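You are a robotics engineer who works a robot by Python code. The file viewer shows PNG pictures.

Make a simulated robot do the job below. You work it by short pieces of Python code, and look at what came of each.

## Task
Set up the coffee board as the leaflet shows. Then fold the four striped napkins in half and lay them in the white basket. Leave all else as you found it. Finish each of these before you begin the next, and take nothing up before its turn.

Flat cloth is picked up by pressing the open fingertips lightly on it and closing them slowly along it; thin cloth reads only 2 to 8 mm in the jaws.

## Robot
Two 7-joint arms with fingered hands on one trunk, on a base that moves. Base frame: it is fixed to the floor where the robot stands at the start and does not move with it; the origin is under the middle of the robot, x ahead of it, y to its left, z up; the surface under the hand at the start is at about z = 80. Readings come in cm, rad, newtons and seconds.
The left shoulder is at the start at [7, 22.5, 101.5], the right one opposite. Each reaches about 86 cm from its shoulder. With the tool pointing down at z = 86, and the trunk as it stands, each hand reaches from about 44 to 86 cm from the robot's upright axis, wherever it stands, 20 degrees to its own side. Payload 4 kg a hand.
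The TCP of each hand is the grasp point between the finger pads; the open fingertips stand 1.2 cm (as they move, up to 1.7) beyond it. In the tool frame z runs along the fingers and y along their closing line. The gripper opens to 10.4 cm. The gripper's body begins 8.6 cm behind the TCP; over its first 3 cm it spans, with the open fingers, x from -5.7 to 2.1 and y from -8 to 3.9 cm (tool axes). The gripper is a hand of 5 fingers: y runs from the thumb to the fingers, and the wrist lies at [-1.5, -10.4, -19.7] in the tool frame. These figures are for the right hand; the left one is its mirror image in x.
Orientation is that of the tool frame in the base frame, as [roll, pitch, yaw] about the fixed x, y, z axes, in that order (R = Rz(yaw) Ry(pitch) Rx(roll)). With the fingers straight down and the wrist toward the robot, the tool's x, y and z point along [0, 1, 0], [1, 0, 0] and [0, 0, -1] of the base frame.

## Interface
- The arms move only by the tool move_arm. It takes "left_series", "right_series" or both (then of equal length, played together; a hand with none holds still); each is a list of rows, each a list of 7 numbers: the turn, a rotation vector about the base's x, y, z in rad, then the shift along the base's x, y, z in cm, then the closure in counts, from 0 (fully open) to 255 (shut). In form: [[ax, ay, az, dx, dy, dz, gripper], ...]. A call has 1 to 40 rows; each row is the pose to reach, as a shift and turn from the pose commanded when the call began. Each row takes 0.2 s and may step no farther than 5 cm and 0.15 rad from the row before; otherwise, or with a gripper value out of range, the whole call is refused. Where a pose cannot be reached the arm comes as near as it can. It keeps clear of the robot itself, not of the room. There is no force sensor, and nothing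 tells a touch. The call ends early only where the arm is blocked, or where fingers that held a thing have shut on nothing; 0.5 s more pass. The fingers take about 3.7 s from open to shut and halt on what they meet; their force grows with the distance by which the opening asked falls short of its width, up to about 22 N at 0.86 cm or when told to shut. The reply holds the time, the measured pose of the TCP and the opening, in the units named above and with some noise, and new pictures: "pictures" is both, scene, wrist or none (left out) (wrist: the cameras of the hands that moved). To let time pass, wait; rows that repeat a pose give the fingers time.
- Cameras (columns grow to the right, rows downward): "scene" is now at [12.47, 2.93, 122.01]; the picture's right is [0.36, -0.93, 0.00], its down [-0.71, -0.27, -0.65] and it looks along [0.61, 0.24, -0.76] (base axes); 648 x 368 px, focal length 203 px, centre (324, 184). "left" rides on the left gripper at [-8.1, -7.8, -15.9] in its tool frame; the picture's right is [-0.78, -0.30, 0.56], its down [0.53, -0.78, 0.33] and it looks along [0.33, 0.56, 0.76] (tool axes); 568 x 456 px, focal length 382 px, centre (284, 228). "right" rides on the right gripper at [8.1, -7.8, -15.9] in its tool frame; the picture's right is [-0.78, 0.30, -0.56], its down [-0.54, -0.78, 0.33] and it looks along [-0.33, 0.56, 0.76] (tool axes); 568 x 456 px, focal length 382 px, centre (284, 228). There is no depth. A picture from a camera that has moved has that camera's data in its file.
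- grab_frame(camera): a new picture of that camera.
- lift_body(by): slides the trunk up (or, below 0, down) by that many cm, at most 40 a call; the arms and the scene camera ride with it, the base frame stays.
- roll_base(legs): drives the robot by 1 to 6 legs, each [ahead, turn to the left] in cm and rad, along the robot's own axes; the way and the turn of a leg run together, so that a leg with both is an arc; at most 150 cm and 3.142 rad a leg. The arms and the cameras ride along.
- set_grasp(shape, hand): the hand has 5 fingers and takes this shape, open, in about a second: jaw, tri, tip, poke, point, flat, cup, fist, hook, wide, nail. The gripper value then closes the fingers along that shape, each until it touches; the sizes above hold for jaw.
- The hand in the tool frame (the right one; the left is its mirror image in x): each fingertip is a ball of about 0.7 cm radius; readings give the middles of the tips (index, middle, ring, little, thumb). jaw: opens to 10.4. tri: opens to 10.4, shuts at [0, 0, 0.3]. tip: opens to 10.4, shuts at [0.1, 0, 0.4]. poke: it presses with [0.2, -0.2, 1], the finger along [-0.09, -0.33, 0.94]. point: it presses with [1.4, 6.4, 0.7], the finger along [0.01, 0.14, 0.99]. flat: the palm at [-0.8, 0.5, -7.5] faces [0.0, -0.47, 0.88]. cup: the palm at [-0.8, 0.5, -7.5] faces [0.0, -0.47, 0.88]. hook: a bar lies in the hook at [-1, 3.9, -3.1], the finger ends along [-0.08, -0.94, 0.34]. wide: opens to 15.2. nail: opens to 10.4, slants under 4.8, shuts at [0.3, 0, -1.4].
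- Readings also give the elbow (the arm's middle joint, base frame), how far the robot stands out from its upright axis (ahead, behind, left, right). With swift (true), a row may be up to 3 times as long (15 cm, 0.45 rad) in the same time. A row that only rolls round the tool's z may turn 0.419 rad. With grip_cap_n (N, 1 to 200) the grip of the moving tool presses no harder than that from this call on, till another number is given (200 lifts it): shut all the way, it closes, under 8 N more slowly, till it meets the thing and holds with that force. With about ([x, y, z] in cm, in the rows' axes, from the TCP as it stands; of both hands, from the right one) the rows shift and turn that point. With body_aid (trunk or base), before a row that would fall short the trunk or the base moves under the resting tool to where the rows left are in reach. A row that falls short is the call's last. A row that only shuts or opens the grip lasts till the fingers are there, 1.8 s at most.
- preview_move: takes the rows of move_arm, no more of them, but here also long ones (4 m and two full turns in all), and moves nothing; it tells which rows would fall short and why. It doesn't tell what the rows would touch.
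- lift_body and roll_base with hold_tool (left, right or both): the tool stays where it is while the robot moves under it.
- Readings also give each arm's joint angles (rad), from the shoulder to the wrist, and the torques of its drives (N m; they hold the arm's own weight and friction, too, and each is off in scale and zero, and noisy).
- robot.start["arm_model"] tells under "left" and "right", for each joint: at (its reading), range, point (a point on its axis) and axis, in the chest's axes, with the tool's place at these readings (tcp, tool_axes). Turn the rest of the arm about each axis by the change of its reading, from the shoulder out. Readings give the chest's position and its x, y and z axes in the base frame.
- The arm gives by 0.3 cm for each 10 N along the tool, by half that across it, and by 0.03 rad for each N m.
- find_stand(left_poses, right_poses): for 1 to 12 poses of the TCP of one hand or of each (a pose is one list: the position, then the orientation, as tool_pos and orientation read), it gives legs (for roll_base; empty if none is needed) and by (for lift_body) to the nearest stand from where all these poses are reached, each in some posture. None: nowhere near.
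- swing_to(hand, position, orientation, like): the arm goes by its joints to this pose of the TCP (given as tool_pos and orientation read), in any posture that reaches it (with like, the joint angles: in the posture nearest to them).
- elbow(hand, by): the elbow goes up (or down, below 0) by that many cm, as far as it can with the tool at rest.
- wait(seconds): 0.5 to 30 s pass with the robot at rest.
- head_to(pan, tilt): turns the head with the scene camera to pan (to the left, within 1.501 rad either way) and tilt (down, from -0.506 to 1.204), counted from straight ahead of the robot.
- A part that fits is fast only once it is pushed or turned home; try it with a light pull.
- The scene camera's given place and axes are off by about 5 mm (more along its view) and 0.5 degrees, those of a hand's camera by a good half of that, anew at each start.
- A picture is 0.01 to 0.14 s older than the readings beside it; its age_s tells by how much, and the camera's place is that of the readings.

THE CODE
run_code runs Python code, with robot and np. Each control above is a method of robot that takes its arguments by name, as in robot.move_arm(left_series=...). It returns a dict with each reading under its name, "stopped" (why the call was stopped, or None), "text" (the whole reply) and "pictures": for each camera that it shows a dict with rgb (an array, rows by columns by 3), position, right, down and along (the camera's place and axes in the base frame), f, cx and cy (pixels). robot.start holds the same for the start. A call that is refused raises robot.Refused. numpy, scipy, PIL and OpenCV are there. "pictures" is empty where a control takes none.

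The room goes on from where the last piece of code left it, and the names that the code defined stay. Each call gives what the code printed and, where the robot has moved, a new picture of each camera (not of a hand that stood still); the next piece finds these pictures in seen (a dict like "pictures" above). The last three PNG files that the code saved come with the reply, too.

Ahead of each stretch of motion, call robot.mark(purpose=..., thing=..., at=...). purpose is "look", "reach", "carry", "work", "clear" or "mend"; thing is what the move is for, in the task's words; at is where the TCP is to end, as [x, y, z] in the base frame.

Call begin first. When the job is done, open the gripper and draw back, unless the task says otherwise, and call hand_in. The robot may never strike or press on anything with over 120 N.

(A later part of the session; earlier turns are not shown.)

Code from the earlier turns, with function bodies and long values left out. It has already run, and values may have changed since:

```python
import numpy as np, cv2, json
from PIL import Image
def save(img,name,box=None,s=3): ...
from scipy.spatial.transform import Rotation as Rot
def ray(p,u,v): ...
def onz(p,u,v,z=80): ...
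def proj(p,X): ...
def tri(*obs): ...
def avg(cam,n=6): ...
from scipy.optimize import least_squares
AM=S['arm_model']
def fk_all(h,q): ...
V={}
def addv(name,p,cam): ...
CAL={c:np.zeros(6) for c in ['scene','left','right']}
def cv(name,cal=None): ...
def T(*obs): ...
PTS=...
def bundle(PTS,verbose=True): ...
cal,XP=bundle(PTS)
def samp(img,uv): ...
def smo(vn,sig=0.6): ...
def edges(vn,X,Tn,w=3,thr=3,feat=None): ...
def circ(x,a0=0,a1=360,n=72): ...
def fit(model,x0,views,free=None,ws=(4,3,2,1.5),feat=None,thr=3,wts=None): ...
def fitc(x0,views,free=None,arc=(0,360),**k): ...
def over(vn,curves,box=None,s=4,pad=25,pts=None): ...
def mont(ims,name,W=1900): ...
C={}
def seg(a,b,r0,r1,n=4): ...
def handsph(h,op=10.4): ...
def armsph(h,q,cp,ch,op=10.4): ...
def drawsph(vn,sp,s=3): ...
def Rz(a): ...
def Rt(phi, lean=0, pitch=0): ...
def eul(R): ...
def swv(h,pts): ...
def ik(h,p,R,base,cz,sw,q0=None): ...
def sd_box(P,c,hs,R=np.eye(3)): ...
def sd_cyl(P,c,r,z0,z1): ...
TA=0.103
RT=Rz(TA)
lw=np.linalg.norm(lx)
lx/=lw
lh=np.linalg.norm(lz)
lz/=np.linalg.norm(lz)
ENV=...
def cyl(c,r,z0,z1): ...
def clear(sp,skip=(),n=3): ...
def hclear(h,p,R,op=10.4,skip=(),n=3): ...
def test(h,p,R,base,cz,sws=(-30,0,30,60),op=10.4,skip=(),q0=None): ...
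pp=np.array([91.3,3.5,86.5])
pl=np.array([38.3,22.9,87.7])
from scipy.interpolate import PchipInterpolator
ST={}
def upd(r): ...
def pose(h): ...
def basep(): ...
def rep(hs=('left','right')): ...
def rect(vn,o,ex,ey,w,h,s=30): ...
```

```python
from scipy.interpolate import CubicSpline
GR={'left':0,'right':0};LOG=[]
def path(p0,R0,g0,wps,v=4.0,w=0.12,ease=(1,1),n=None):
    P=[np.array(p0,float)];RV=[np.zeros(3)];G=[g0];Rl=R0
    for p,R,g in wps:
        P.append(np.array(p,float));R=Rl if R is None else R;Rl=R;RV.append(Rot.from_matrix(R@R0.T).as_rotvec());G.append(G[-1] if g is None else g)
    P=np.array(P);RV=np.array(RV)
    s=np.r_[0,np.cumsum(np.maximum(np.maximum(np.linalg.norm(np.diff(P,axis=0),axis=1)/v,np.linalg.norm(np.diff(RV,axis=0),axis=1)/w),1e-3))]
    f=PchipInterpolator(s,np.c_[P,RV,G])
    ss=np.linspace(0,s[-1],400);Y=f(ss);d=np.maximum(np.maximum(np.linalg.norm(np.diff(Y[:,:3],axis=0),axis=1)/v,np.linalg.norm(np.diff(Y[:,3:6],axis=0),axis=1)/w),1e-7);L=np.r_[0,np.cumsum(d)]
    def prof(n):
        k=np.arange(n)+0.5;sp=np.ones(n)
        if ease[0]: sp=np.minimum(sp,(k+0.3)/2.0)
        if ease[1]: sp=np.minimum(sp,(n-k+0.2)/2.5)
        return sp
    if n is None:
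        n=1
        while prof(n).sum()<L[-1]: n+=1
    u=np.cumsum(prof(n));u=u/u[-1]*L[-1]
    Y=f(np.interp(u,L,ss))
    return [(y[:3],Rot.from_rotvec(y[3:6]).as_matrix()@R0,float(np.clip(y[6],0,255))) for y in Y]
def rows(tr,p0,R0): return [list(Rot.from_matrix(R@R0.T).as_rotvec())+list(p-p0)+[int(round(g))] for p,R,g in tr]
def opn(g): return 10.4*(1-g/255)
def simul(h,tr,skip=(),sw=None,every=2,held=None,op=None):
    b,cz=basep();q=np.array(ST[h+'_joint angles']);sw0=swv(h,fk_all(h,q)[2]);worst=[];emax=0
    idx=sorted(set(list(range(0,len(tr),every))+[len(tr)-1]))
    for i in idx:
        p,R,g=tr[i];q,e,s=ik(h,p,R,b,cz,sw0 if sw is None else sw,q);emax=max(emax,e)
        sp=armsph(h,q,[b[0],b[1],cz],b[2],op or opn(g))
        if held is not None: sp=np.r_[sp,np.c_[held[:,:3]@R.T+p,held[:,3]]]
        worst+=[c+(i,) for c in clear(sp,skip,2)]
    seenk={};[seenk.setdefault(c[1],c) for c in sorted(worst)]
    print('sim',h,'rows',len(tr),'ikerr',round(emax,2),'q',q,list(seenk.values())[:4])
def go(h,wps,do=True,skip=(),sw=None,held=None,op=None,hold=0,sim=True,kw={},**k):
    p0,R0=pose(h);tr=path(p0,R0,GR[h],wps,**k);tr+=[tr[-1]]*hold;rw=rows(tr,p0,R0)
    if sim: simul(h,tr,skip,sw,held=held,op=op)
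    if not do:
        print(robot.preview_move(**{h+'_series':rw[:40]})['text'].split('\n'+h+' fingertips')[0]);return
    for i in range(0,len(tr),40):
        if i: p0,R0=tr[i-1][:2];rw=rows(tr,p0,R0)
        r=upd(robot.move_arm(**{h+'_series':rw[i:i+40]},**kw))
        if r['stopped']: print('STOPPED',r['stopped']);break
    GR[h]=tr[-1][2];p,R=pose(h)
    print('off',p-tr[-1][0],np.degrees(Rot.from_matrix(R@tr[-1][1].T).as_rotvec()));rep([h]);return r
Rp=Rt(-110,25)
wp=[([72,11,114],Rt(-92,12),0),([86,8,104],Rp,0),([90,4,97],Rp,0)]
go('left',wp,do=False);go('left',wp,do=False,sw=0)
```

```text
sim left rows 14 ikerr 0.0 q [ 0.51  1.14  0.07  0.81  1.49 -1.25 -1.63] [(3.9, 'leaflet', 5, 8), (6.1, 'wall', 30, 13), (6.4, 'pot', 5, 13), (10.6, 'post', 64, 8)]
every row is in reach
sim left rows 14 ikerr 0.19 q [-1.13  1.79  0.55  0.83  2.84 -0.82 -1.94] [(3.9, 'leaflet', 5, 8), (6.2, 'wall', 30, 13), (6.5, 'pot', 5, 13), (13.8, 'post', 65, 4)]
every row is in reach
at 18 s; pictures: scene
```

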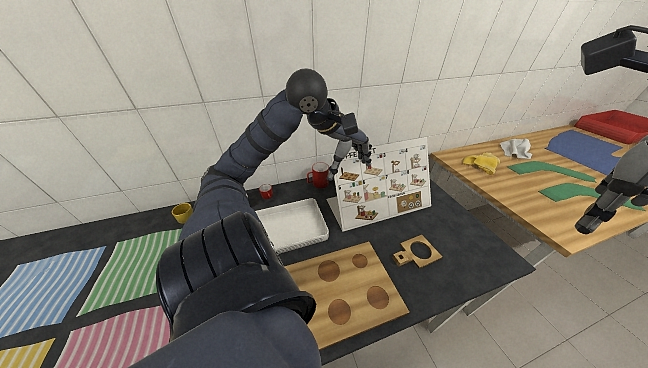

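```python
robot.mark(purpose='reach',thing='red pot',at=[91.3,3.5,86.5])
r=upd(robot.set_grasp(shape='tri',hand='left'));print(ST['left_fingertips'],ST['left_gripper_width'])
wp=[([72,12,114.5],Rt(-92,12),0),([86,9,104.5],Rp,0),([90,4,97],Rp,0)]
go('left',wp)
addv('l3',avg('left'),'left')
mont([over('l3',[circ(C['pot'],n=36)[0]],box=[0,0,568,456],s=3)],'m.png')
```

```text
[[-0.73, 5.75, 0.33], [0.89, 5.88, 0.37], [2.4, -0.68, -5.11], [3.6, -0.89, -5.54], [-0.03, -6.03, 0.2]] 10.21
sim left rows 14 ikerr 0.0 q [ 0.51  1.14  0.07  0.81  1.49 -1.25 -1.63] [(4.6, 'leaflet', 5, 8), (6.1, 'wall', 30, 13), (6.4, 'pot', 5, 13), (10.7, 'post', 64, 2)]
off [-0.03 -0.02 -0.05] [0.22 0.06 0.09]
t 22.1 stopped None base [ 4.58 25.78 -1.22] cz 123.34
left [89.97  3.98 96.95] phi -109.9 z [ 0.4  -0.14 -0.91] w 10.21 q [ 0.51  1.15  0.04  0.81  1.5  -1.24 -1.62] elb [59.2, 29.9, 112.7] sw -38
   tq [8.57, 15.76, 5.11, 4.28, 0.58, 0.56, 0.15] [(6.2, 'wall', 30), (6.3, 'pot', 5), (8.1, 'leaflet', 31)]
at 22 s; pictures: scene, left, m.png
```

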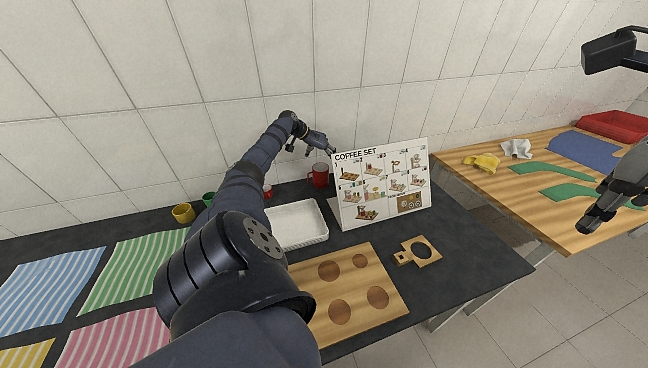

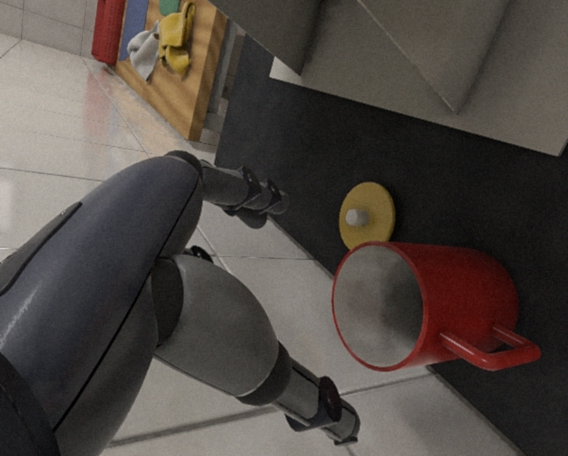

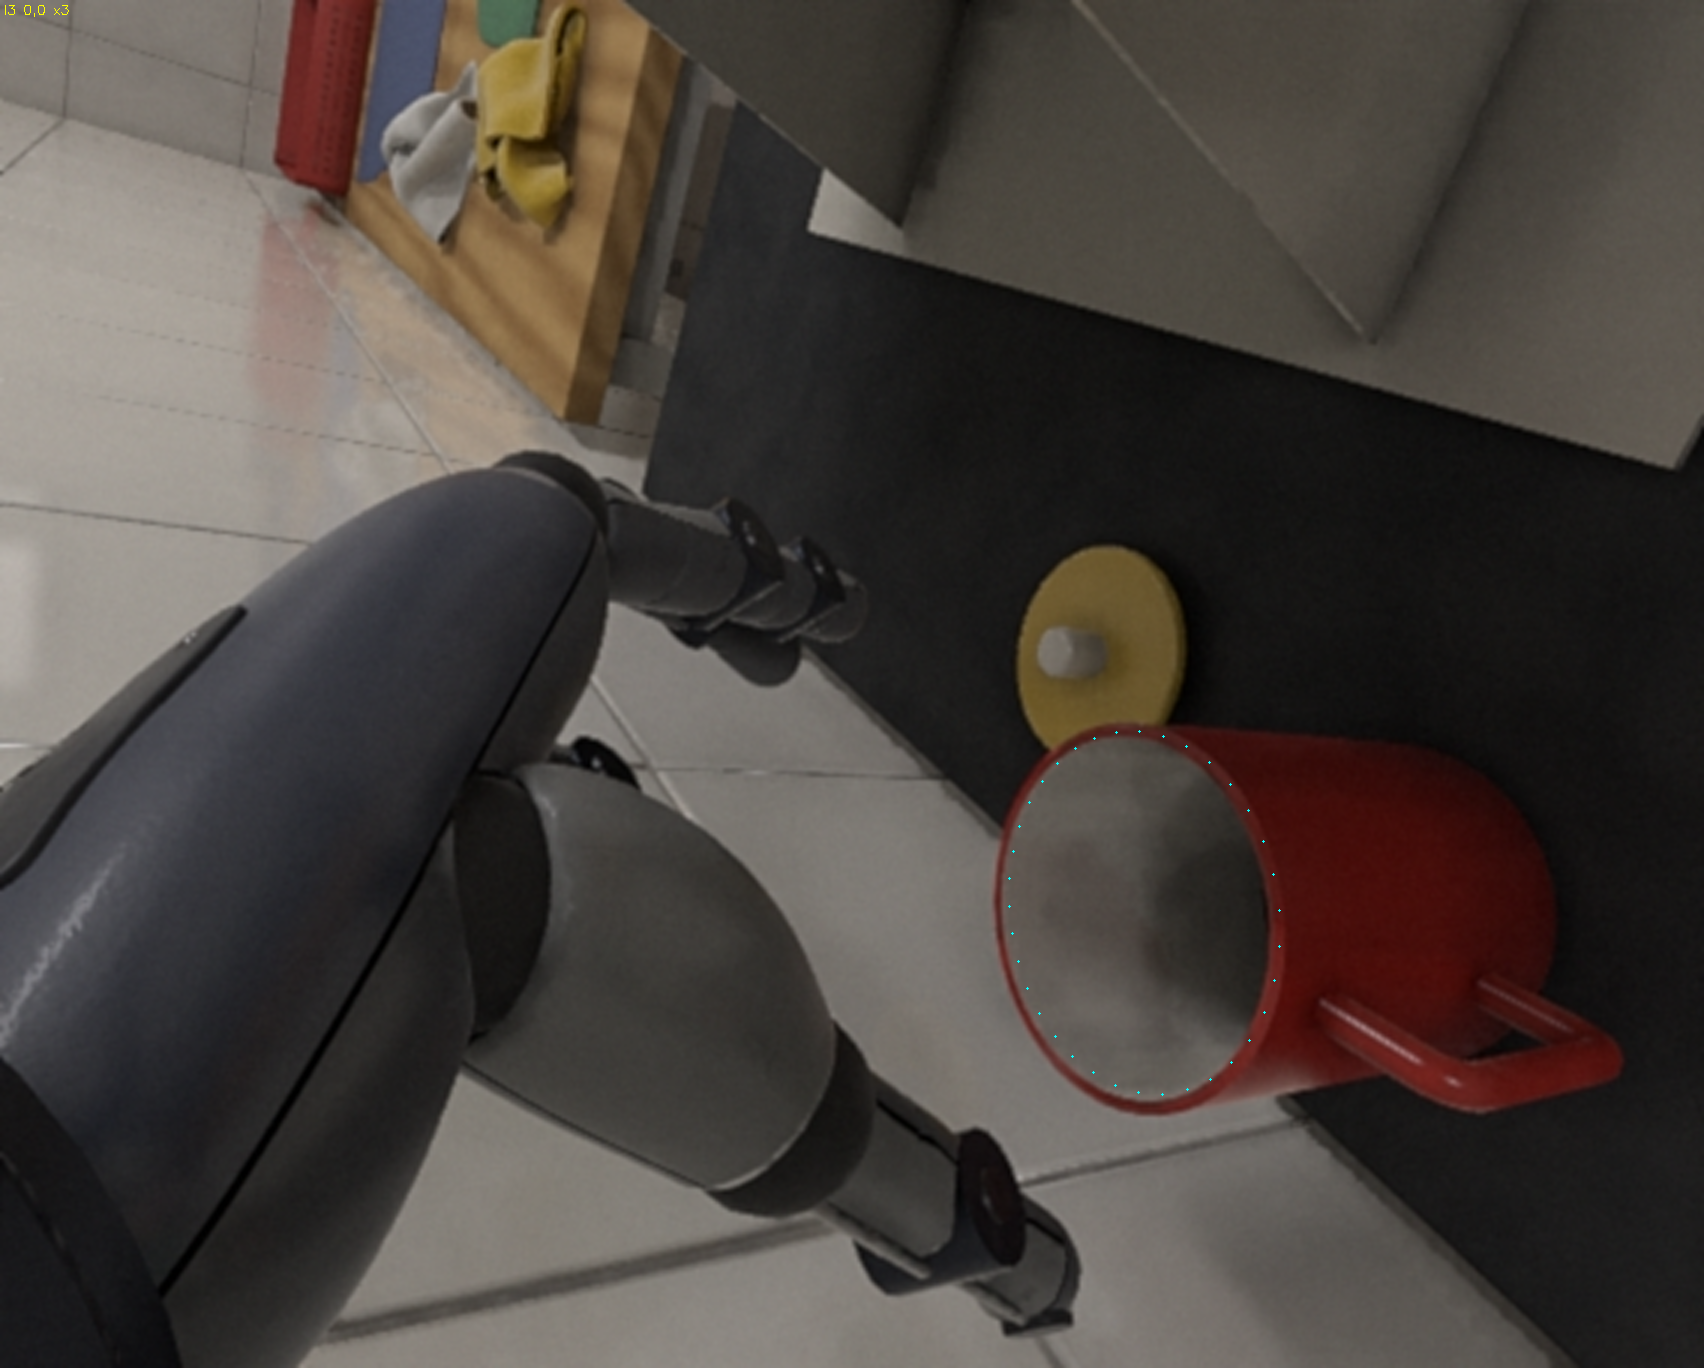

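```python
OBS={'rP':['s0','s1','sB','sA'],'rY':['s0','s1','sA','sB','s2','r0','r1','l2'],'rG':['s0','s1','sA','sB','s2','r0','r1','l2'],'rS1':['s0','s1','sA','sB','s2'],'rS2':['s0','s1','sA','s2'],
'sau1':['l1','s1'],'sau2':['l1','s1','s0'],'pot':['r0','r1','l3'],'cup2':['r1','l1'],'green':['l0','l1'],'ring':['s0','s1','sA','s2','l2']}
PTS['FR']+=[('l2',1333,806),('s2',1109,726)];PTS['lBL']+=[('l2',1194,1015),('s2',1027,694)];PTS['lBR']+=[('l2',1035,297),('s2',1293,619)];PTS['lback']+=[('l3',1679,468),('s2',979,596)];PTS['NR']+=[('s2',1227,937)]
for k in ['pot','cup2','drip','green','yellow','sau2','sau1']: PTS.pop(k,None)
def joint(ws=(4,2.5,1.5)):
    global C,XP
    cn=list(OBS);pn=list(PTS);cams=['scene','left','right']
    def un(x):
        cal={c:x[6*i:6*i+6] for i,c in enumerate(cams)};cc={n:x[18+4*i:22+4*i] for i,n in enumerate(cn)};xp=dict(zip(pn,x[18+4*len(cn):].reshape(-1,3)));return cal,cc,xp
    x=np.concatenate([CAL[c] for c in cams]+[C[n] for n in cn]+[XP[n] for n in pn])
    used=set(sum(OBS.values(),[])+[o[0] for n in pn for o in PTS[n]])
    for w in ws:
        cal,cc,xp=un(x);CAL.update(cal)
        E={(n,vn):edges(vn,*circ(cc[n],n=48),w=w) for n in cn for vn in OBS[n]}
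        def res(x):
            cal,cc,xp=un(x);vs={n:cv(n,cal) for n in used};r=[]
            for n in cn:
                X=circ(cc[n],n=48)[0]
                for vn in OBS[n]:
                    e=E[n,vn];r.append((((proj(vs[vn],X)-e[0])*e[1]).sum(1))[e[2]]/0.6)
            for n in pn:
                for vn,u,v in PTS[n]: r.append((proj(vs[vn],xp[n])-[u/3,v/3])/0.5)
            z=np.array([cc[n][2] for n in ['rP','rY','rG','rS1','rS2']]);r.append((z-z.mean())/0.01)
            for c in cams:
                k=1 if c=='scene' else 0.6;r+=[cal[c][:3]/(0.4*k),cal[c][3:]/(0.007*k)]
            return np.concatenate(r)
        o=least_squares(res,x,loss='soft_l1',f_scale=0.7,max_nfev=15,x_scale='jac');x=o.x
    cal,cc,xp=un(x);CAL.update(cal);C.update(cc);XP.update(xp)
    for c in cams: print(c,cal[c][:3],np.degrees(cal[c][3:]))
    for n in cn: print(n,cc[n],[(vn,(fitc(cc[n],[vn],free=[0,1],ws=(2,))[0]-cc[n])[:2].round(2).tolist()) for vn in OBS[n] if vn[0]!='s'])
    print({n:xp[n].round(2).tolist() for n in pn[:8]})
import time;t0=time.time();joint();print(time.time()-t0)
print('handle',T(('r0',800,117),('r1',603,385),('l3',1470,1083),('l2',557,1232)),T(('r0',745,192),('r1',576,425),('l3',1600,1055),('l2',637,1231)))
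C['lid']=fitc(np.r_[onz(cv('l3'),1097/3,660/3,81)[:2],81,3.4],['l3'],free=[0,1,3])[0];print(C['lid'],onz(cv('l3'),1058/3,650/3,83))
```

```text
scene [-0.   -0.07 -0.22] [-0.01  0.22  0.18]
left [-0.13  0.07  0.04] [-0.13 -0.34 -0.04]
right [-0.2  -0.22 -0.44] [ 0.   -0.24  0.19]
rP [38.49 22.97 81.77  4.18] []
rY [45.87 10.59 81.77  3.57] [('r0', [0.0, -0.0]), ('r1', [0.0, -0.0]), ('l2', [-0.02, 0.01])]
rG [46.86 -0.37 81.77  2.59] [('r0', [-0.0, 0.01]), ('r1', [-0.0, -0.01]), ('l2', [0.01, 0.0])]
rS1 [33.8  10.49 81.77  3.19] []
rS2 [34.92 -1.46 81.77  3.19] []
sau1 [45.47 49.7  81.64  5.15] [('l1', [0.0, 0.0])]
sau2 [67.01 49.68 81.71  5.16] [('l1', [0.01, 0.0])]
pot [91.39  3.48 90.03  3.7 ] [('r0', [-0.0, 0.0]), ('r1', [-0.01, 0.01]), ('l3', [0.0, -0.01])]
cup2 [88.19 29.74 84.85  2.58] [('r1', [-0.01, -0.0]), ('l1', [-0.01, -0.01])]
green [84.99 52.1  87.7   2.49] [('l0', [0.0, 0.0]), ('l1', [0.0, -0.0])]
ring [ 46.43 -23.3   80.89   3.54] [('l2', [0.01, 0.0])]
{'FL': [49.49, 35.57, 81.56], 'FR': [53.21, -6.33, 81.71], 'NL': [25.41, 32.85, 82.31], 'NR': [29.5, -8.55, 81.37], 'lTL': [75.43, 2.94, 106.51], 'lBL': [60.6, 1.34, 80.36], 'lBR': [64.9, -40.47, 80.5], 'lback': [79.55, 3.45, 80.34]}
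4.601966857910156
handle (array([89.44,  9.94, 88.69]), np.float64(2.8)) (array([89.68,  9.91, 83.49]), np.float64(1.4))
[91.3  -8.4  81.    3.73] [91.02 -8.11 83.  ]
at 22 s; pictures: none, as the robot has not moved
```

```python
def grip(h,g,cap=None,n=1):
    kw={} if cap is None else {'grip_cap_n':cap}
    r=upd(robot.move_arm(**{h+'_series':[[0,0,0,0,0,0,g]]*n},**kw));GR[h]=g
    print('grip',g,'w',ST[h+'_gripper_width'],ST[h+'_fingertips'],ST[h+'_tool_pos'],'t',ST['time_s'],r['stopped']);return r
gp=np.array([91.39,3.48,87.2])-Rp@[0.05,0,0.3]
go('left',[(gp+[-0.1,0.05,4],Rp,0),(gp,Rp,0)],v=2.5,skip=('pot',))
addv('l4',avg('left',3),'left')
grip('left',255,cap=15)
addv('l5',avg('left',4),'left')
mont([over(v,[circ(C['pot'],n=36)[0]],box=[100,100,568,456],s=2) for v in ['l4','l5']],'m.png')
```

```text
sim left rows 6 ikerr 0.0 q [ 0.75  1.03 -0.21  0.37  1.61 -1.12 -1.96] [(4.9, 'wall', 30, 4), (6.3, 'table', 5, 5), (8.7, 'leaflet', 31, 0)]
off [0.04 0.01 0.05] [-0.36  0.15  0.11]
t 23.8 stopped None base [ 4.57 25.78 -1.22] cz 123.33
left [91.27  3.55 87.5 ] phi -109.9 z [ 0.4  -0.15 -0.91] w 10.21 q [ 0.75  1.   -0.03  0.36  1.44 -1.15 -1.97] elb [58.8, 23.9, 111.6] sw -49
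   tq [10.07, 11.86, 2.6, 5.1, 0.64, 0.25, 0.14] [(0.6, 'pot', 28), (4.9, 'wall', 30), (6.5, 'table', 5)]
grip 255 w 7.18 [[-0.94, 4.35, 0.43], [0.87, 4.43, 0.32], [2.5, -0.82, -6.1], [3.63, -0.78, -6.64], [-0.01, -4.31, 0.34]] [91.23, 3.51, 87.47] t 25.7 None
at 26 s; pictures: scene, left, m.png
```

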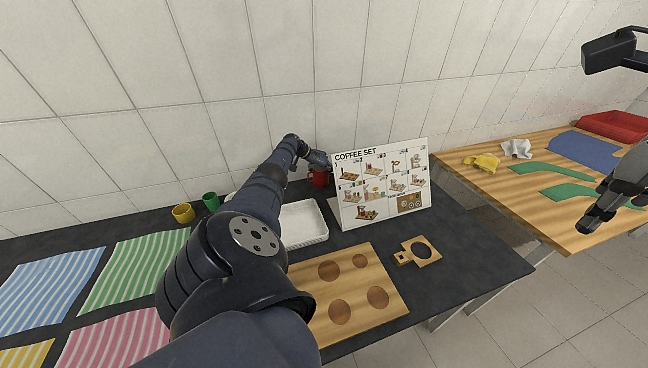

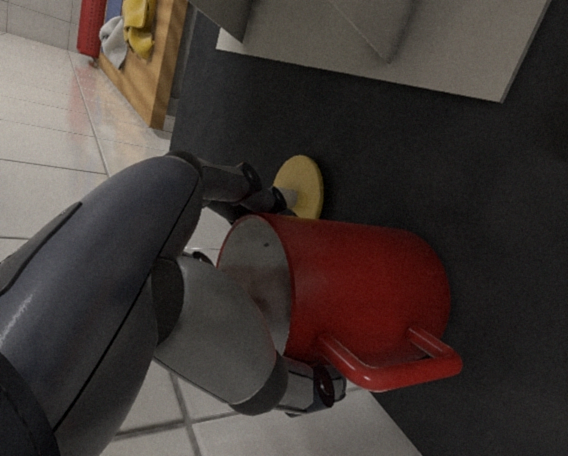

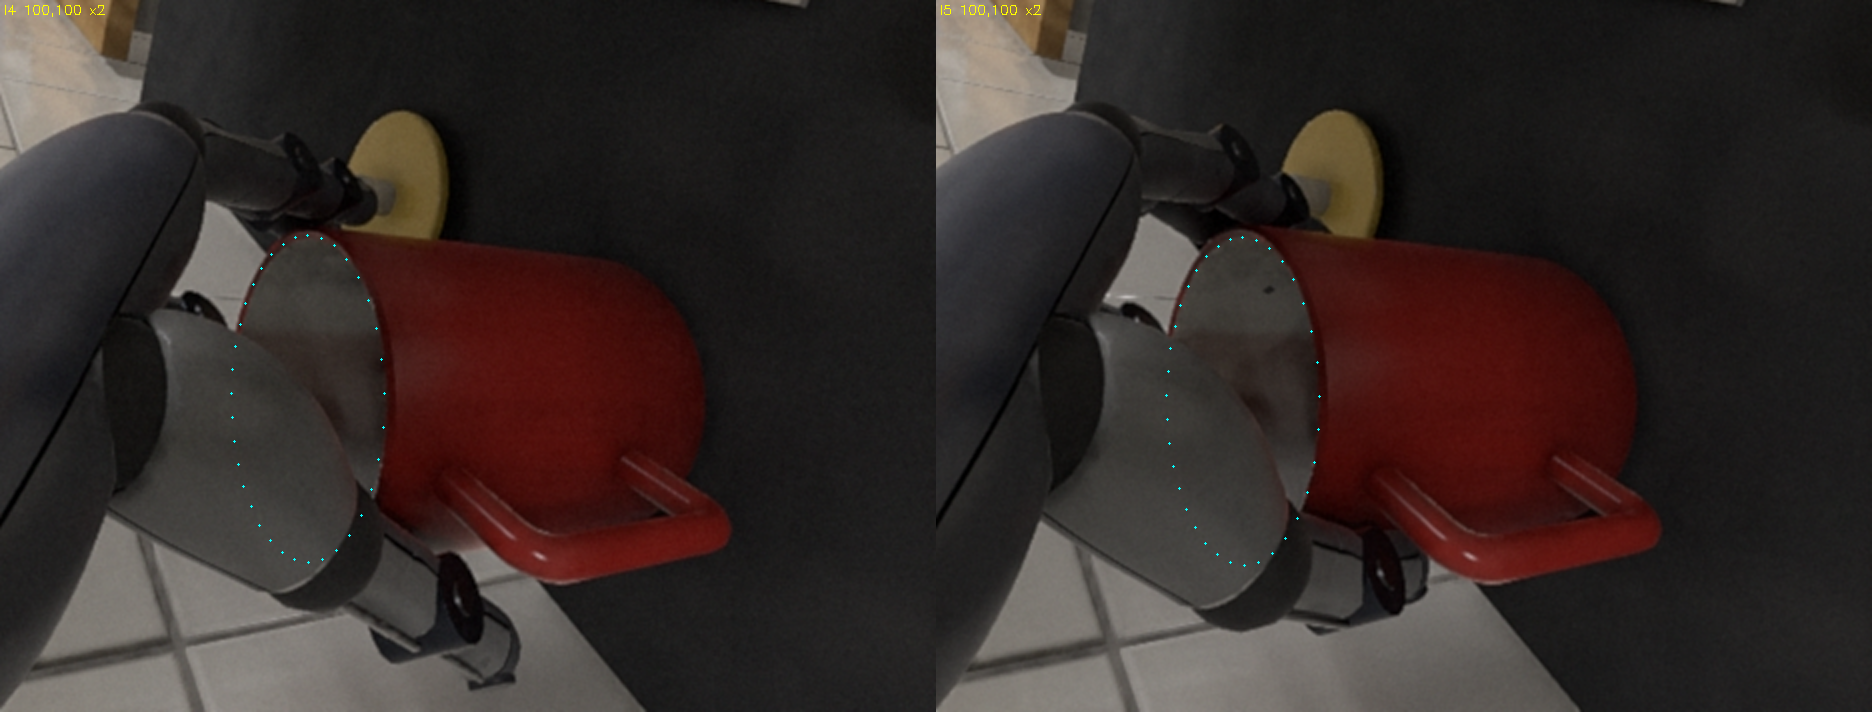

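```python
x=fitc(C['pot'],['l4'],free=[0,1,2],arc=(90,330),ws=(4,2,1.5));print(x)
x5=fitc(C['pot'],['l5'],free=[0,1,2],arc=(90,330),ws=(4,2,1.5));print(x5)
C['lid']=fitc([91.3,-8.4,81,3.6],['l3','l4'],arc=(150,330))[0];print('lid',C['lid'],T(('l3',1058,650),('l5',(100+(1285-936)/2)*3,(100+195/2)*3)))
p,R=pose('left')
potT=R.T@(np.r_[C['pot'][:2],90.0]-p);potUp=R.T@[0,0,1];potH=R.T@[np.cos(np.radians(106)),np.sin(np.radians(106)),0]
held=np.array([list(potT-potUp*d)+[4.2] for d in (2,6)]+[list(potT-potUp*d+potH*6.5)+[1] for d in (1.5,6.5)])
ENV.pop('pot');ENV['lid']=cyl(C['lid'],3.7,80,83)
Rq=Rt(-30.8,25);pq=np.r_[C['rP'][:2],91.3]-Rq@potT;print(pq)
for hd in (-0.2,-0.4):
    for cz in (123.3,):
        print(hd,cz);test('left',pq,Rq,(4.57,25.78,hd),cz,sws=(-50,-30,0),op=7.5,q0=[0.8,0.15,-1.8,1.97,0,-1.8,1.1])
wp=[(p+[-0.5,0.3,5],R,None),([84,11,102],Rt(-100,25),None),([62,17,103],Rt(-60,25),None),([53,18,101],Rt(-45,25),None)]
go('left',wp,do=False,held=held,op=7.5,v=3.5)
```

```text
(array([91.03,  3.93, 90.35,  3.7 ]), 0.11, 55)
(array([90.98,  3.88, 90.42,  3.7 ]), 0.16, 60)
lid [91.42 -8.55 80.85  3.77] (array([91.06, -8.04, 83.06]), np.float64(0.9))
[38.42 22.83 88.77]
-0.2 123.3
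  sw -50 -8 err 0.16 [ 1.21  0.21 -1.94  2.27  0.43 -1.99  1.56] [(2.4, 'post', 55), (6.0, 'board', 5), (7.6, 'table', 5)]
  sw -30 -7 err 0.08 [ 1.22  0.2  -1.95  2.27  0.44 -1.99  1.58] [(2.5, 'post', 55), (6.0, 'board', 5), (7.6, 'table', 5)]
  sw 0 0 err 0.0 [ 1.32  0.15 -2.02  2.27  0.53 -1.94  1.69] [(3.8, 'post', 55), (6.0, 'board', 5), (7.6, 'table', 5)]
-0.4 123.3
  sw -50 4 err 0.14 [ 1.36  0.27 -2.11  2.38  0.6  -1.99  1.91] [(4.2, 'post', 54), (6.0, 'board', 5), (7.6, 'table', 5)]
  sw -30 4 err 0.09 [ 1.37  0.26 -2.11  2.38  0.6  -1.99  1.92] [(4.3, 'post', 54), (6.0, 'board', 5), (7.6, 'table', 5)]
  sw 0 5 err 0.01 [ 1.37  0.26 -2.12  2.38  0.61 -1.99  1.93] [(4.3, 'post', 54), (6.0, 'board', 5), (7.6, 'table', 5)]
sim left rows 17 ikerr 7.02 q [-0.52  1.03  0.7   2.49  0.78 -1.99  0.63] [(1.3, 'table', 70, 0), (2.0, 'post', 63, 12), (4.0, 'wall', 69, 0), (4.2, 'leaflet', 2, 6)]
left hand would fall short: row 14, 15, 16, 17 (row 14: joint 4 at its end (1 is at the shoulder); short by 3.2 cm and 0.087 rad; the last pose is in reach with the trunk moved by 20.0 cm; with body_aid the robot looks for a place from which the rows are in reach)
at 26 s; pictures: scene
```

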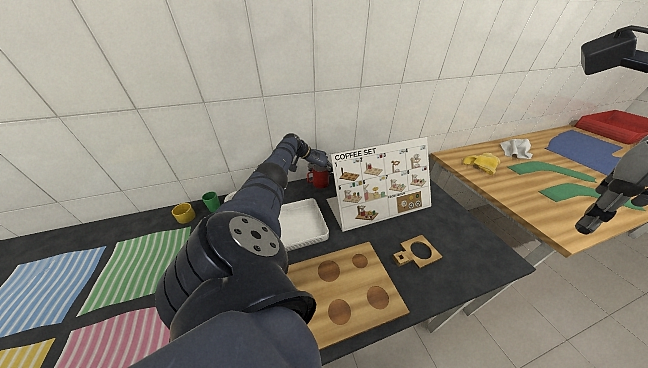

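```python
robot.mark(purpose='carry',thing='red pot',at=[38.4,22.8,88.8])
upd(robot.lift_body(by=12));rep(['left'])
addv('l6',avg('left',4),'left')
p,R=pose('left')
def simul(h,tr,skip=(),sw=None,every=2,held=None,op=None):
    b,cz=basep();q=np.array(ST[h+'_joint angles']);sw0=swv(h,fk_all(h,q)[2]);worst=[];emax=0
    idx=sorted(set(list(range(0,len(tr),every))+[len(tr)-1]))
    for i in idx:
        p,R,g=tr[i];q,e,s=ik(h,p,R,b,cz,sw0 if sw is None else sw,q);emax=max(emax,e)
        sp=armsph(h,q,[b[0],b[1],cz],b[2],op or opn(g))
        if held is not None: sp=np.r_[sp,np.c_[held[:,:3]@R.T+p,held[:,3]]]
        worst+=[c+(i,) for c in clear(sp,skip,3)]
    seenk={};[seenk.setdefault(c[1],c) for c in sorted(worst)]
    print('sim',h,'rows',len(tr),'ikerr',round(emax,2),'q',q,'sw',round(s),list(seenk.values())[:4])
wp=[([83,12,102],Rt(-98,25),None),([63,18,102],Rt(-62,25),None)]
go('left',wp,do=False,held=held,op=7.5,v=3.5)
for hd in (-0.2,):
    test('left',pq,Rq,(4.57,25.78,hd),135.3,sws=(-50,-30,0),op=7.5,q0=[0.8,0.15,-1.8,1.97,0,-1.8,1.1])
mont([over('l6',[circ(np.r_[p+R@potT,3.7],n=36)[0],circ(C['lid'],n=36)[0]],box=[100,0,568,456],s=3)],'m.png')
```

```text
t 27.8 stopped None base [ 4.62 25.72 -1.22] cz 135.33
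left [91.2   3.52 99.44] phi -109.9 z [ 0.39 -0.15 -0.91] w 7.02 q [ 0.73  1.   -0.03  0.39  1.45 -1.15 -1.96] elb [58.8, 24.2, 123.4] sw -48
   tq [11.0, 14.23, 2.88, 5.51, 0.84, 0.2, 0.18] [(5.5, 'wall', 46), (9.3, 'leaflet', 0), (16.1, 'lid', 5)]
sim left rows 12 ikerr 0.0 q [-0.58  0.31  0.81  2.36  0.44 -1.29 -0.34] sw -48 [(4.4, 'leaflet', 2, 4), (4.6, 'wall', 70, 0), (7.3, 'post', 57, 10), (10.1, 'basket', 70, 6)]
every row is in reach
  sw -50 -50 err 0.0 [ 0.44  0.34 -1.53  1.98 -0.31 -1.74  0.98] [(4.5, 'post', 30), (6.0, 'board', 5), (7.6, 'table', 5)]
  sw -30 -30 err 0.0 [ 0.74  0.31 -1.83  1.98 -0.07 -1.8   1.28] [(4.2, 'post', 55), (6.0, 'board', 5), (7.6, 'table', 5)]
  sw 0 0 err 0.0 [ 1.13  0.12 -2.23  1.98  0.3  -1.75  1.74] [(4.5, 'post', 30), (6.0, 'board', 5), (7.6, 'table', 5)]
at 28 s; pictures: scene, right, left, m.png
```

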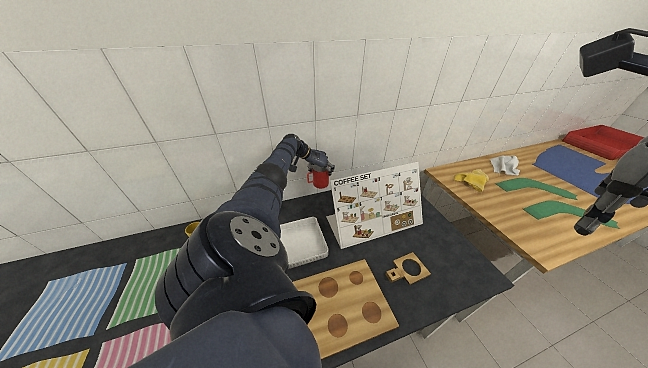

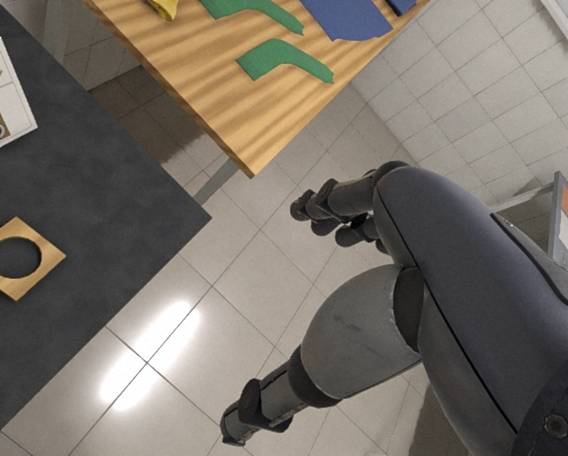

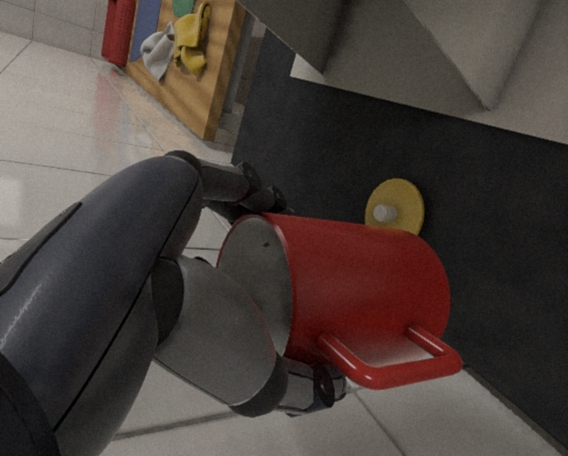

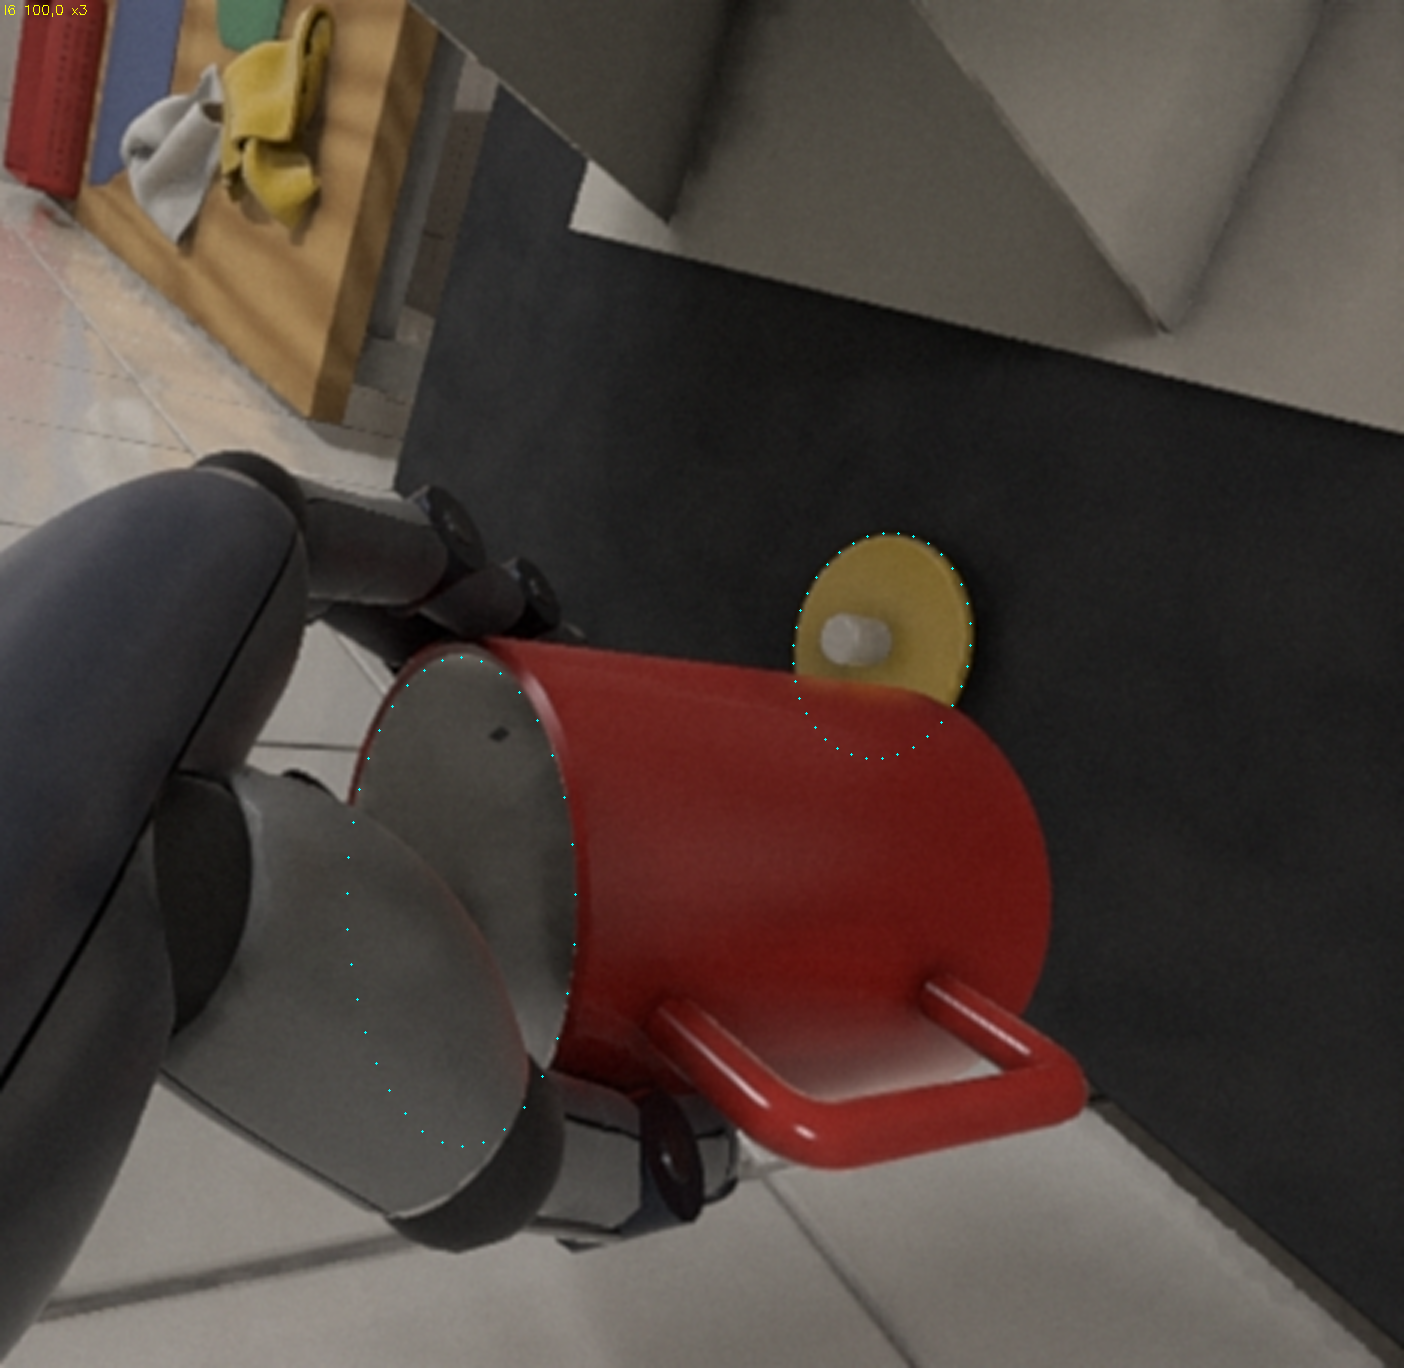

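```python
wp=[([84,12.5,101.5],Rt(-99,25),None),([64,19,101],Rt(-62,25),None)]
go('left',wp,held=held,op=7.5,v=3.5)
upd(robot.roll_base(legs=[[0,1.02]],hold_tool='left'));upd(robot.head_to(pan=0.1,tilt=1.0));rep()
addv('l7',avg('left',4),'left');addv('s3',avg('scene',4),'scene');addv('r3',avg('right',4),'right')
wp=[([46,19.5,96],Rt(-38,25),None),(pq+[0.3,-0.5,3],Rq,None)]
go('left',wp,do=False,held=held,op=7.5,v=3.5)
```

```text
sim left rows 12 ikerr 0.0 q [-0.58  0.29  0.84  2.31  0.47 -1.25 -0.4 ] sw -48 [(4.5, 'wall', 70, 0), (5.6, 'leaflet', 2, 4), (7.0, 'post', 57, 11), (9.1, 'basket', 70, 11)]
off [0.06 0.   0.08] [ 0.17 -0.28 -0.2 ]
t 30.6 stopped None base [ 4.6  25.77 -1.22] cz 135.36
left [ 64.06  19.   101.08] phi -62.2 z [ 0.38  0.2  -0.9 ] w 7.02 q [-0.69  0.39  0.8   2.31  0.47 -1.18 -0.26] elb [34.8, 48.8, 111.4] sw -39
   tq [-1.67, 7.13, 5.32, 5.26, -0.42, 1.03, 0.11] [(9.8, 'post', 57), (11.9, 'leaflet', 2), (15.7, 'basket', 5)]
t 41.2 stopped None base [ 4.59 25.77 -0.19] cz 135.29
left [ 64.12  19.43 101.06] phi -61.9 z [ 0.37  0.2  -0.9 ] w 7.06 q [ 0.51  0.12 -0.57  1.68  0.21 -1.3  -0.41] elb [33.5, 46.1, 107.5] sw -68
   tq [14.81, -2.52, 2.85, 6.67, -0.35, 1.07, 0.06] [(6.7, 'post', 57), (12.2, 'leaflet', 2), (15.6, 'basket', 5)]
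right [ 55.01  19.1  137.66] phi -10.9 z [-0. -0. -1.] w 10.37 q [ 1.95  0.22 -1.32  1.64 -1.82  1.77 -1.79] elb [35.7, -8.6, 147.9] sw 3
   tq [12.56, 1.7, 8.64, -4.5, -0.56, -0.12, 0.11] [(35.5, 'wall', 2), (35.8, 'leaflet', 17), (37.5, 'post', 30)]
sim left rows 10 ikerr 0.0 q [ 0.21  0.27 -1.25  2.05 -0.48 -1.72  0.67] sw -68 [(2.6, 'board', 70, 9), (3.6, 'post', 70, 9), (4.2, 'table', 70, 9), (7.0, 'basket', 70, 4)]
every row is in reach
at 41 s; pictures: scene, right, left
```

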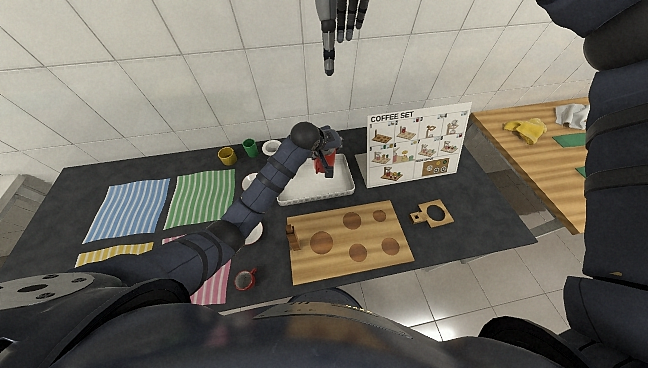

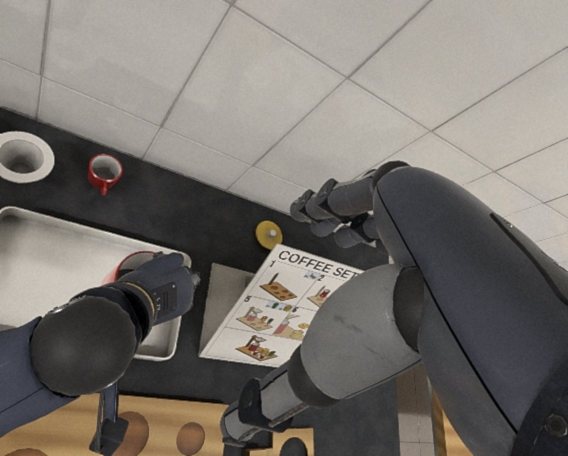

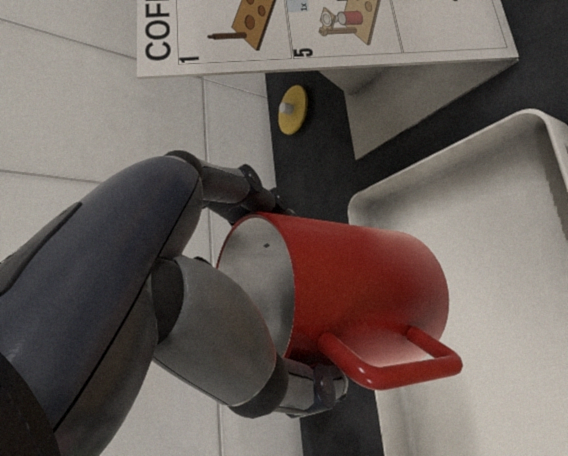

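```python
wp=[([47,18.5,98],Rt(-38,25),None),(pq+[0.0,-0.2,3],Rq,None)]
go('left',wp,held=held,op=7.5,v=3.2)
addv('l8',avg('left',6),'left');addv('s4',avg('scene',6),'scene')
p,R=pose('left');top=p+R@potT
mont([over('l8',[circ(np.r_[top,3.7],n=36)[0],circ(np.r_[top-[0,0,9.8],3.8],n=36)[0],circ(C['rP'],n=48)[0]],box=[100,50,568,456],s=3),over('s4',[circ(np.r_[top,3.7],n=36)[0],circ(C['rP'],n=48)[0]],s=5)],'m.png')
```

```text
sim left rows 11 ikerr 0.0 q [ 0.2   0.28 -1.26  2.06 -0.48 -1.72  0.68] sw -68 [(2.6, 'board', 70, 10), (3.2, 'post', 70, 10), (4.2, 'table', 70, 10), (8.2, 'basket', 70, 4)]
off [-0.07 -0.04  0.06] [-0.17  0.32  0.02]
t 43.7 stopped None base [ 4.54 25.77 -0.19] cz 135.33
left [38.35 22.59 91.83] phi -30.8 z [ 0.21  0.36 -0.91] w 6.92 q [ 0.07  0.23 -1.13  2.06 -0.57 -1.64  0.54] elb [19.6, 51.5, 102.9] sw -78
   tq [4.62, -3.66, 1.48, 6.68, -0.99, 0.47, 0.12] [(4.8, 'post', 30), (9.1, 'board', 5), (10.7, 'table', 5)]
at 44 s; pictures: scene, left, m.png
```

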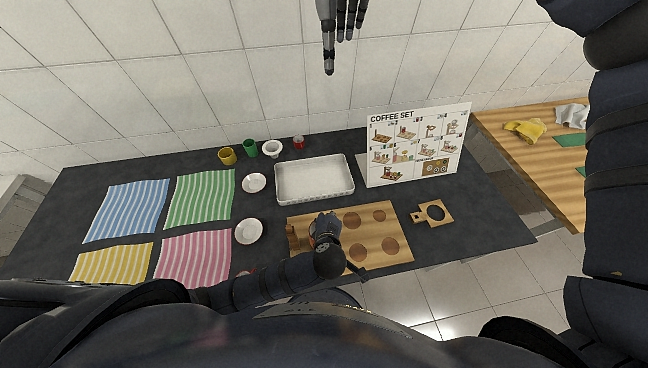

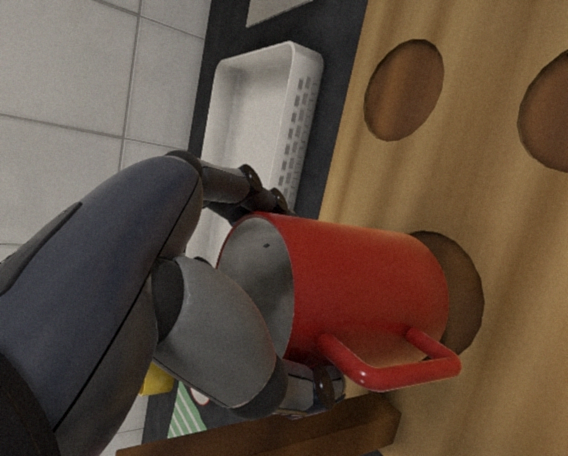

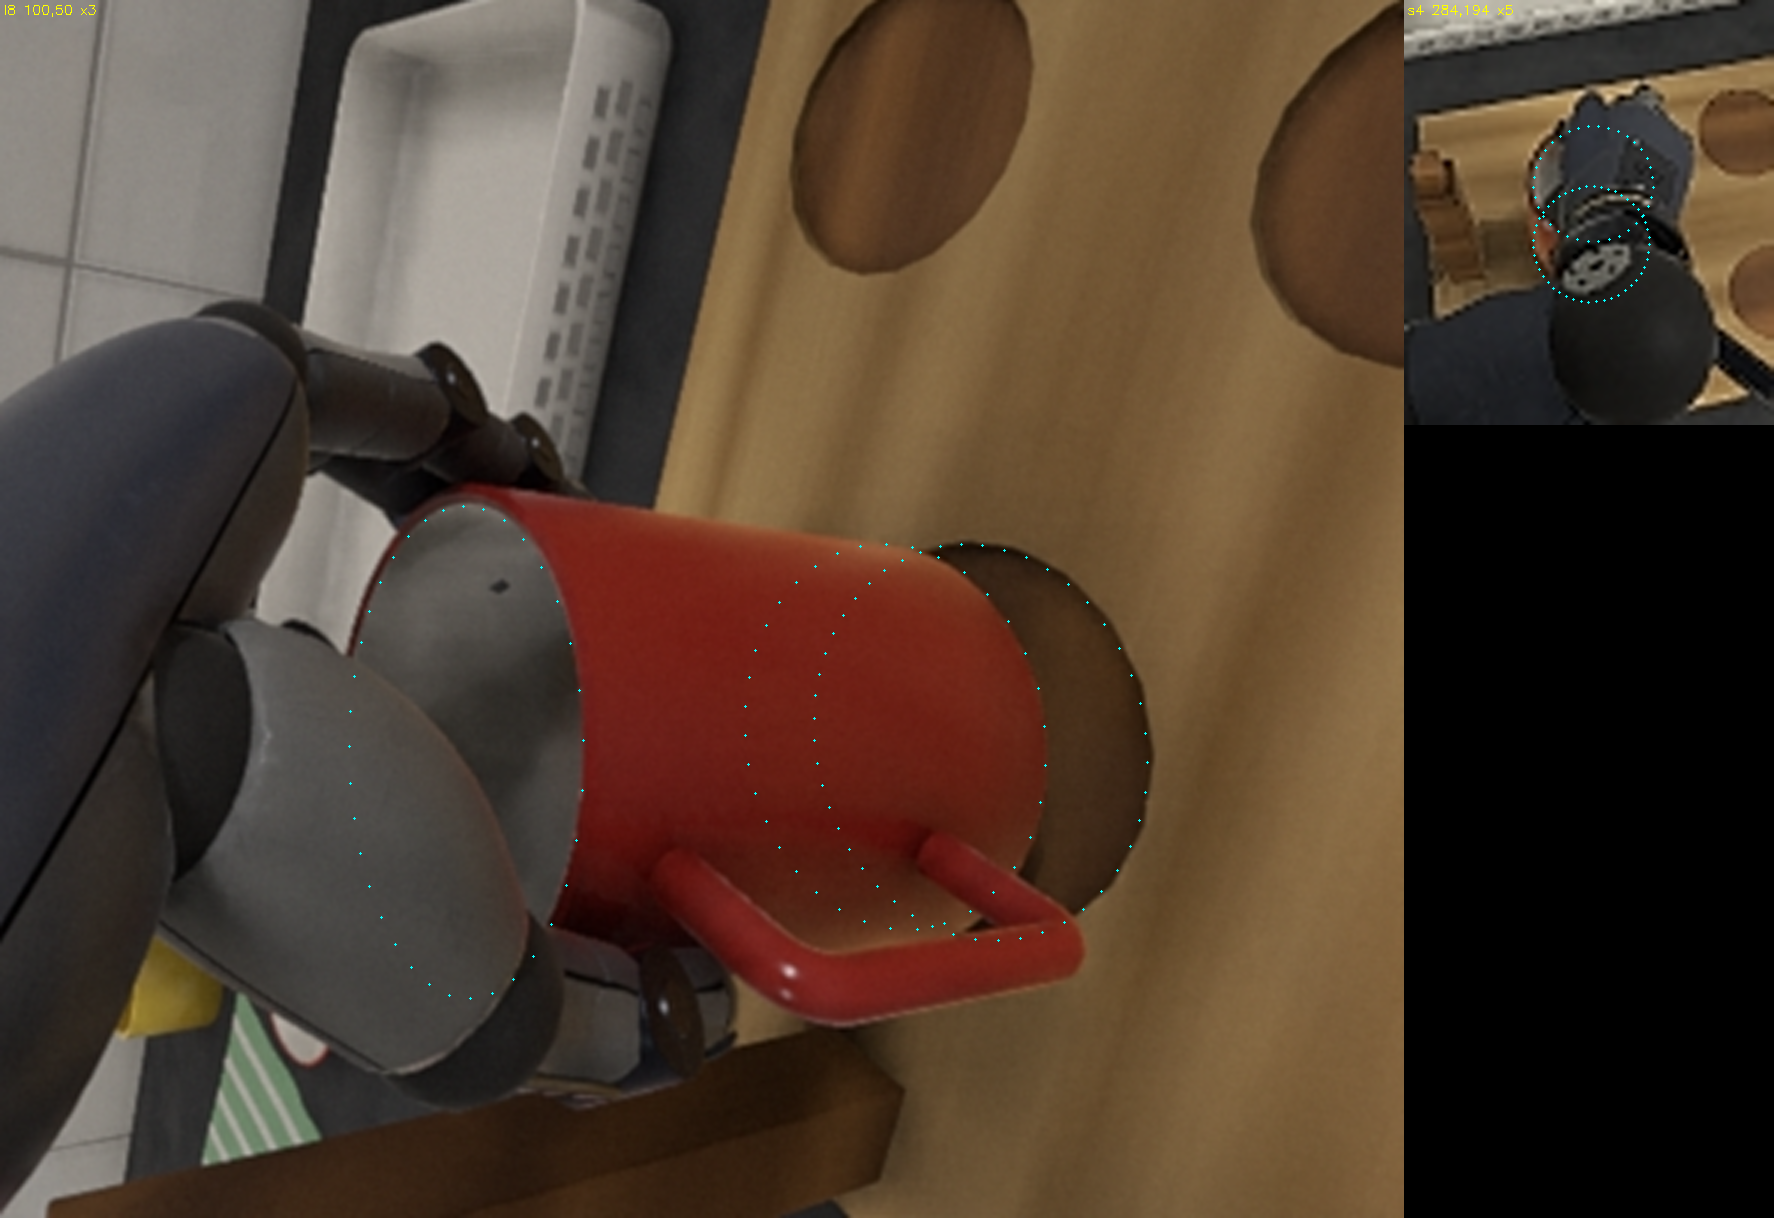

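```python
OBS['rY']+=['l8','s3'];OBS['rS1']+=['l8','s3'];OBS['rG']+=['s3'];OBS['rS2']+=['s3'];OBS['rP']+=['s3'];OBS['cup2']+=['r3'];OBS['lid']=['l3','l6','r3','l7'];OBS['drip']=['l1','r3']
C['drip']=fitc([83.6,41.9,85.2,4.8],['l1','r3','l0'])[0];C['cup2']=fitc(C['cup2'],['r1','l1','r3'])[0]
PTS['lBL']+=[('l7',518*3,60*3)];PTS['lBL'].pop()
joint()
print('rP from l8',fitc(C['rP'],['l8'],free=[0,1],arc=(150,310),ws=(3,2,1.5)))
b=fitc(np.r_[top-[0,0,9.8],3.8],['l8'],free=[0,1],arc=(170,300),ws=(3,2,1.5));print('bottom',b,top)
print('top',fitc(np.r_[top,3.7],['l8'],free=[0,1],arc=(190,400),ws=(3,2,1.5)))
```

```text
scene [ 0.01 -0.01 -0.2 ] [0.01 0.19 0.17]
left [-0.16  0.25  0.14] [-0.   -0.27 -0.11]
right [-0.18 -0.22 -0.48] [ 0.07 -0.28  0.17]
rP [38.5  22.98 81.69  4.18] []
rY [45.88 10.61 81.69  3.58] [('r0', [0.0, -0.0]), ('r1', [0.01, 0.02]), ('l2', [-0.01, 0.01]), ('l8', [-0.0, 0.0])]
rG [46.89 -0.36 81.69  2.59] [('r0', [-0.0, -0.01]), ('r1', [0.0, 0.0]), ('l2', [0.01, 0.01])]
rS1 [33.81 10.48 81.7   3.19] [('l8', [0.01, -0.02])]
rS2 [34.92 -1.47 81.69  3.19] []
sau1 [45.43 49.67 81.67  5.14] [('l1', [0.0, -0.0])]
sau2 [66.93 49.65 81.74  5.15] [('l1', [0.01, 0.0])]
pot [91.48  3.53 90.05  3.69] [('r0', [-0.03, 0.02]), ('r1', [-0.01, 0.03]), ('l3', [0.0, -0.01])]
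cup2 [87.95 29.74 85.02  2.64] [('r1', [0.03, -0.0]), ('l1', [0.01, 0.03]), ('r3', [0.01, -0.05])]
green [85.01 52.16 87.6   2.49] [('l0', [-0.0, 0.03]), ('l1', [0.01, -0.04])]
ring [ 46.44 -23.29  80.83   3.54] [('l2', [0.0, 0.0])]
lid [91.39 -8.36 81.01  3.7 ] [('l3', [-0.03, 0.01]), ('l6', [0.03, 0.04]), ('r3', [-0.06, -0.09]), ('l7', [0.05, -0.06])]
drip [83.07 41.85 85.64  4.74] [('l1', [0.02, -0.01]), ('r3', [-0.0, 0.0])]
{'FL': [49.47, 35.59, 81.52], 'FR': [53.24, -6.32, 81.65], 'NL': [25.4, 32.86, 82.26], 'NR': [29.52, -8.56, 81.28], 'lTL': [75.45, 2.98, 106.54], 'lBL': [60.67, 1.36, 80.26], 'lBR': [64.89, -40.44, 80.49], 'lback': [79.67, 3.46, 80.3]}
rP from l8 (array([38.48, 23.01, 81.69,  4.18]), 0.23, 73)
bottom (array([38.38, 22.93, 84.56,  3.8 ]), 0.22, 70) [38.44 22.74 94.36]
top (array([38.42, 22.83, 94.36,  3.7 ]), 0.24, 48)
at 44 s; pictures: none, as the robot has not moved
```

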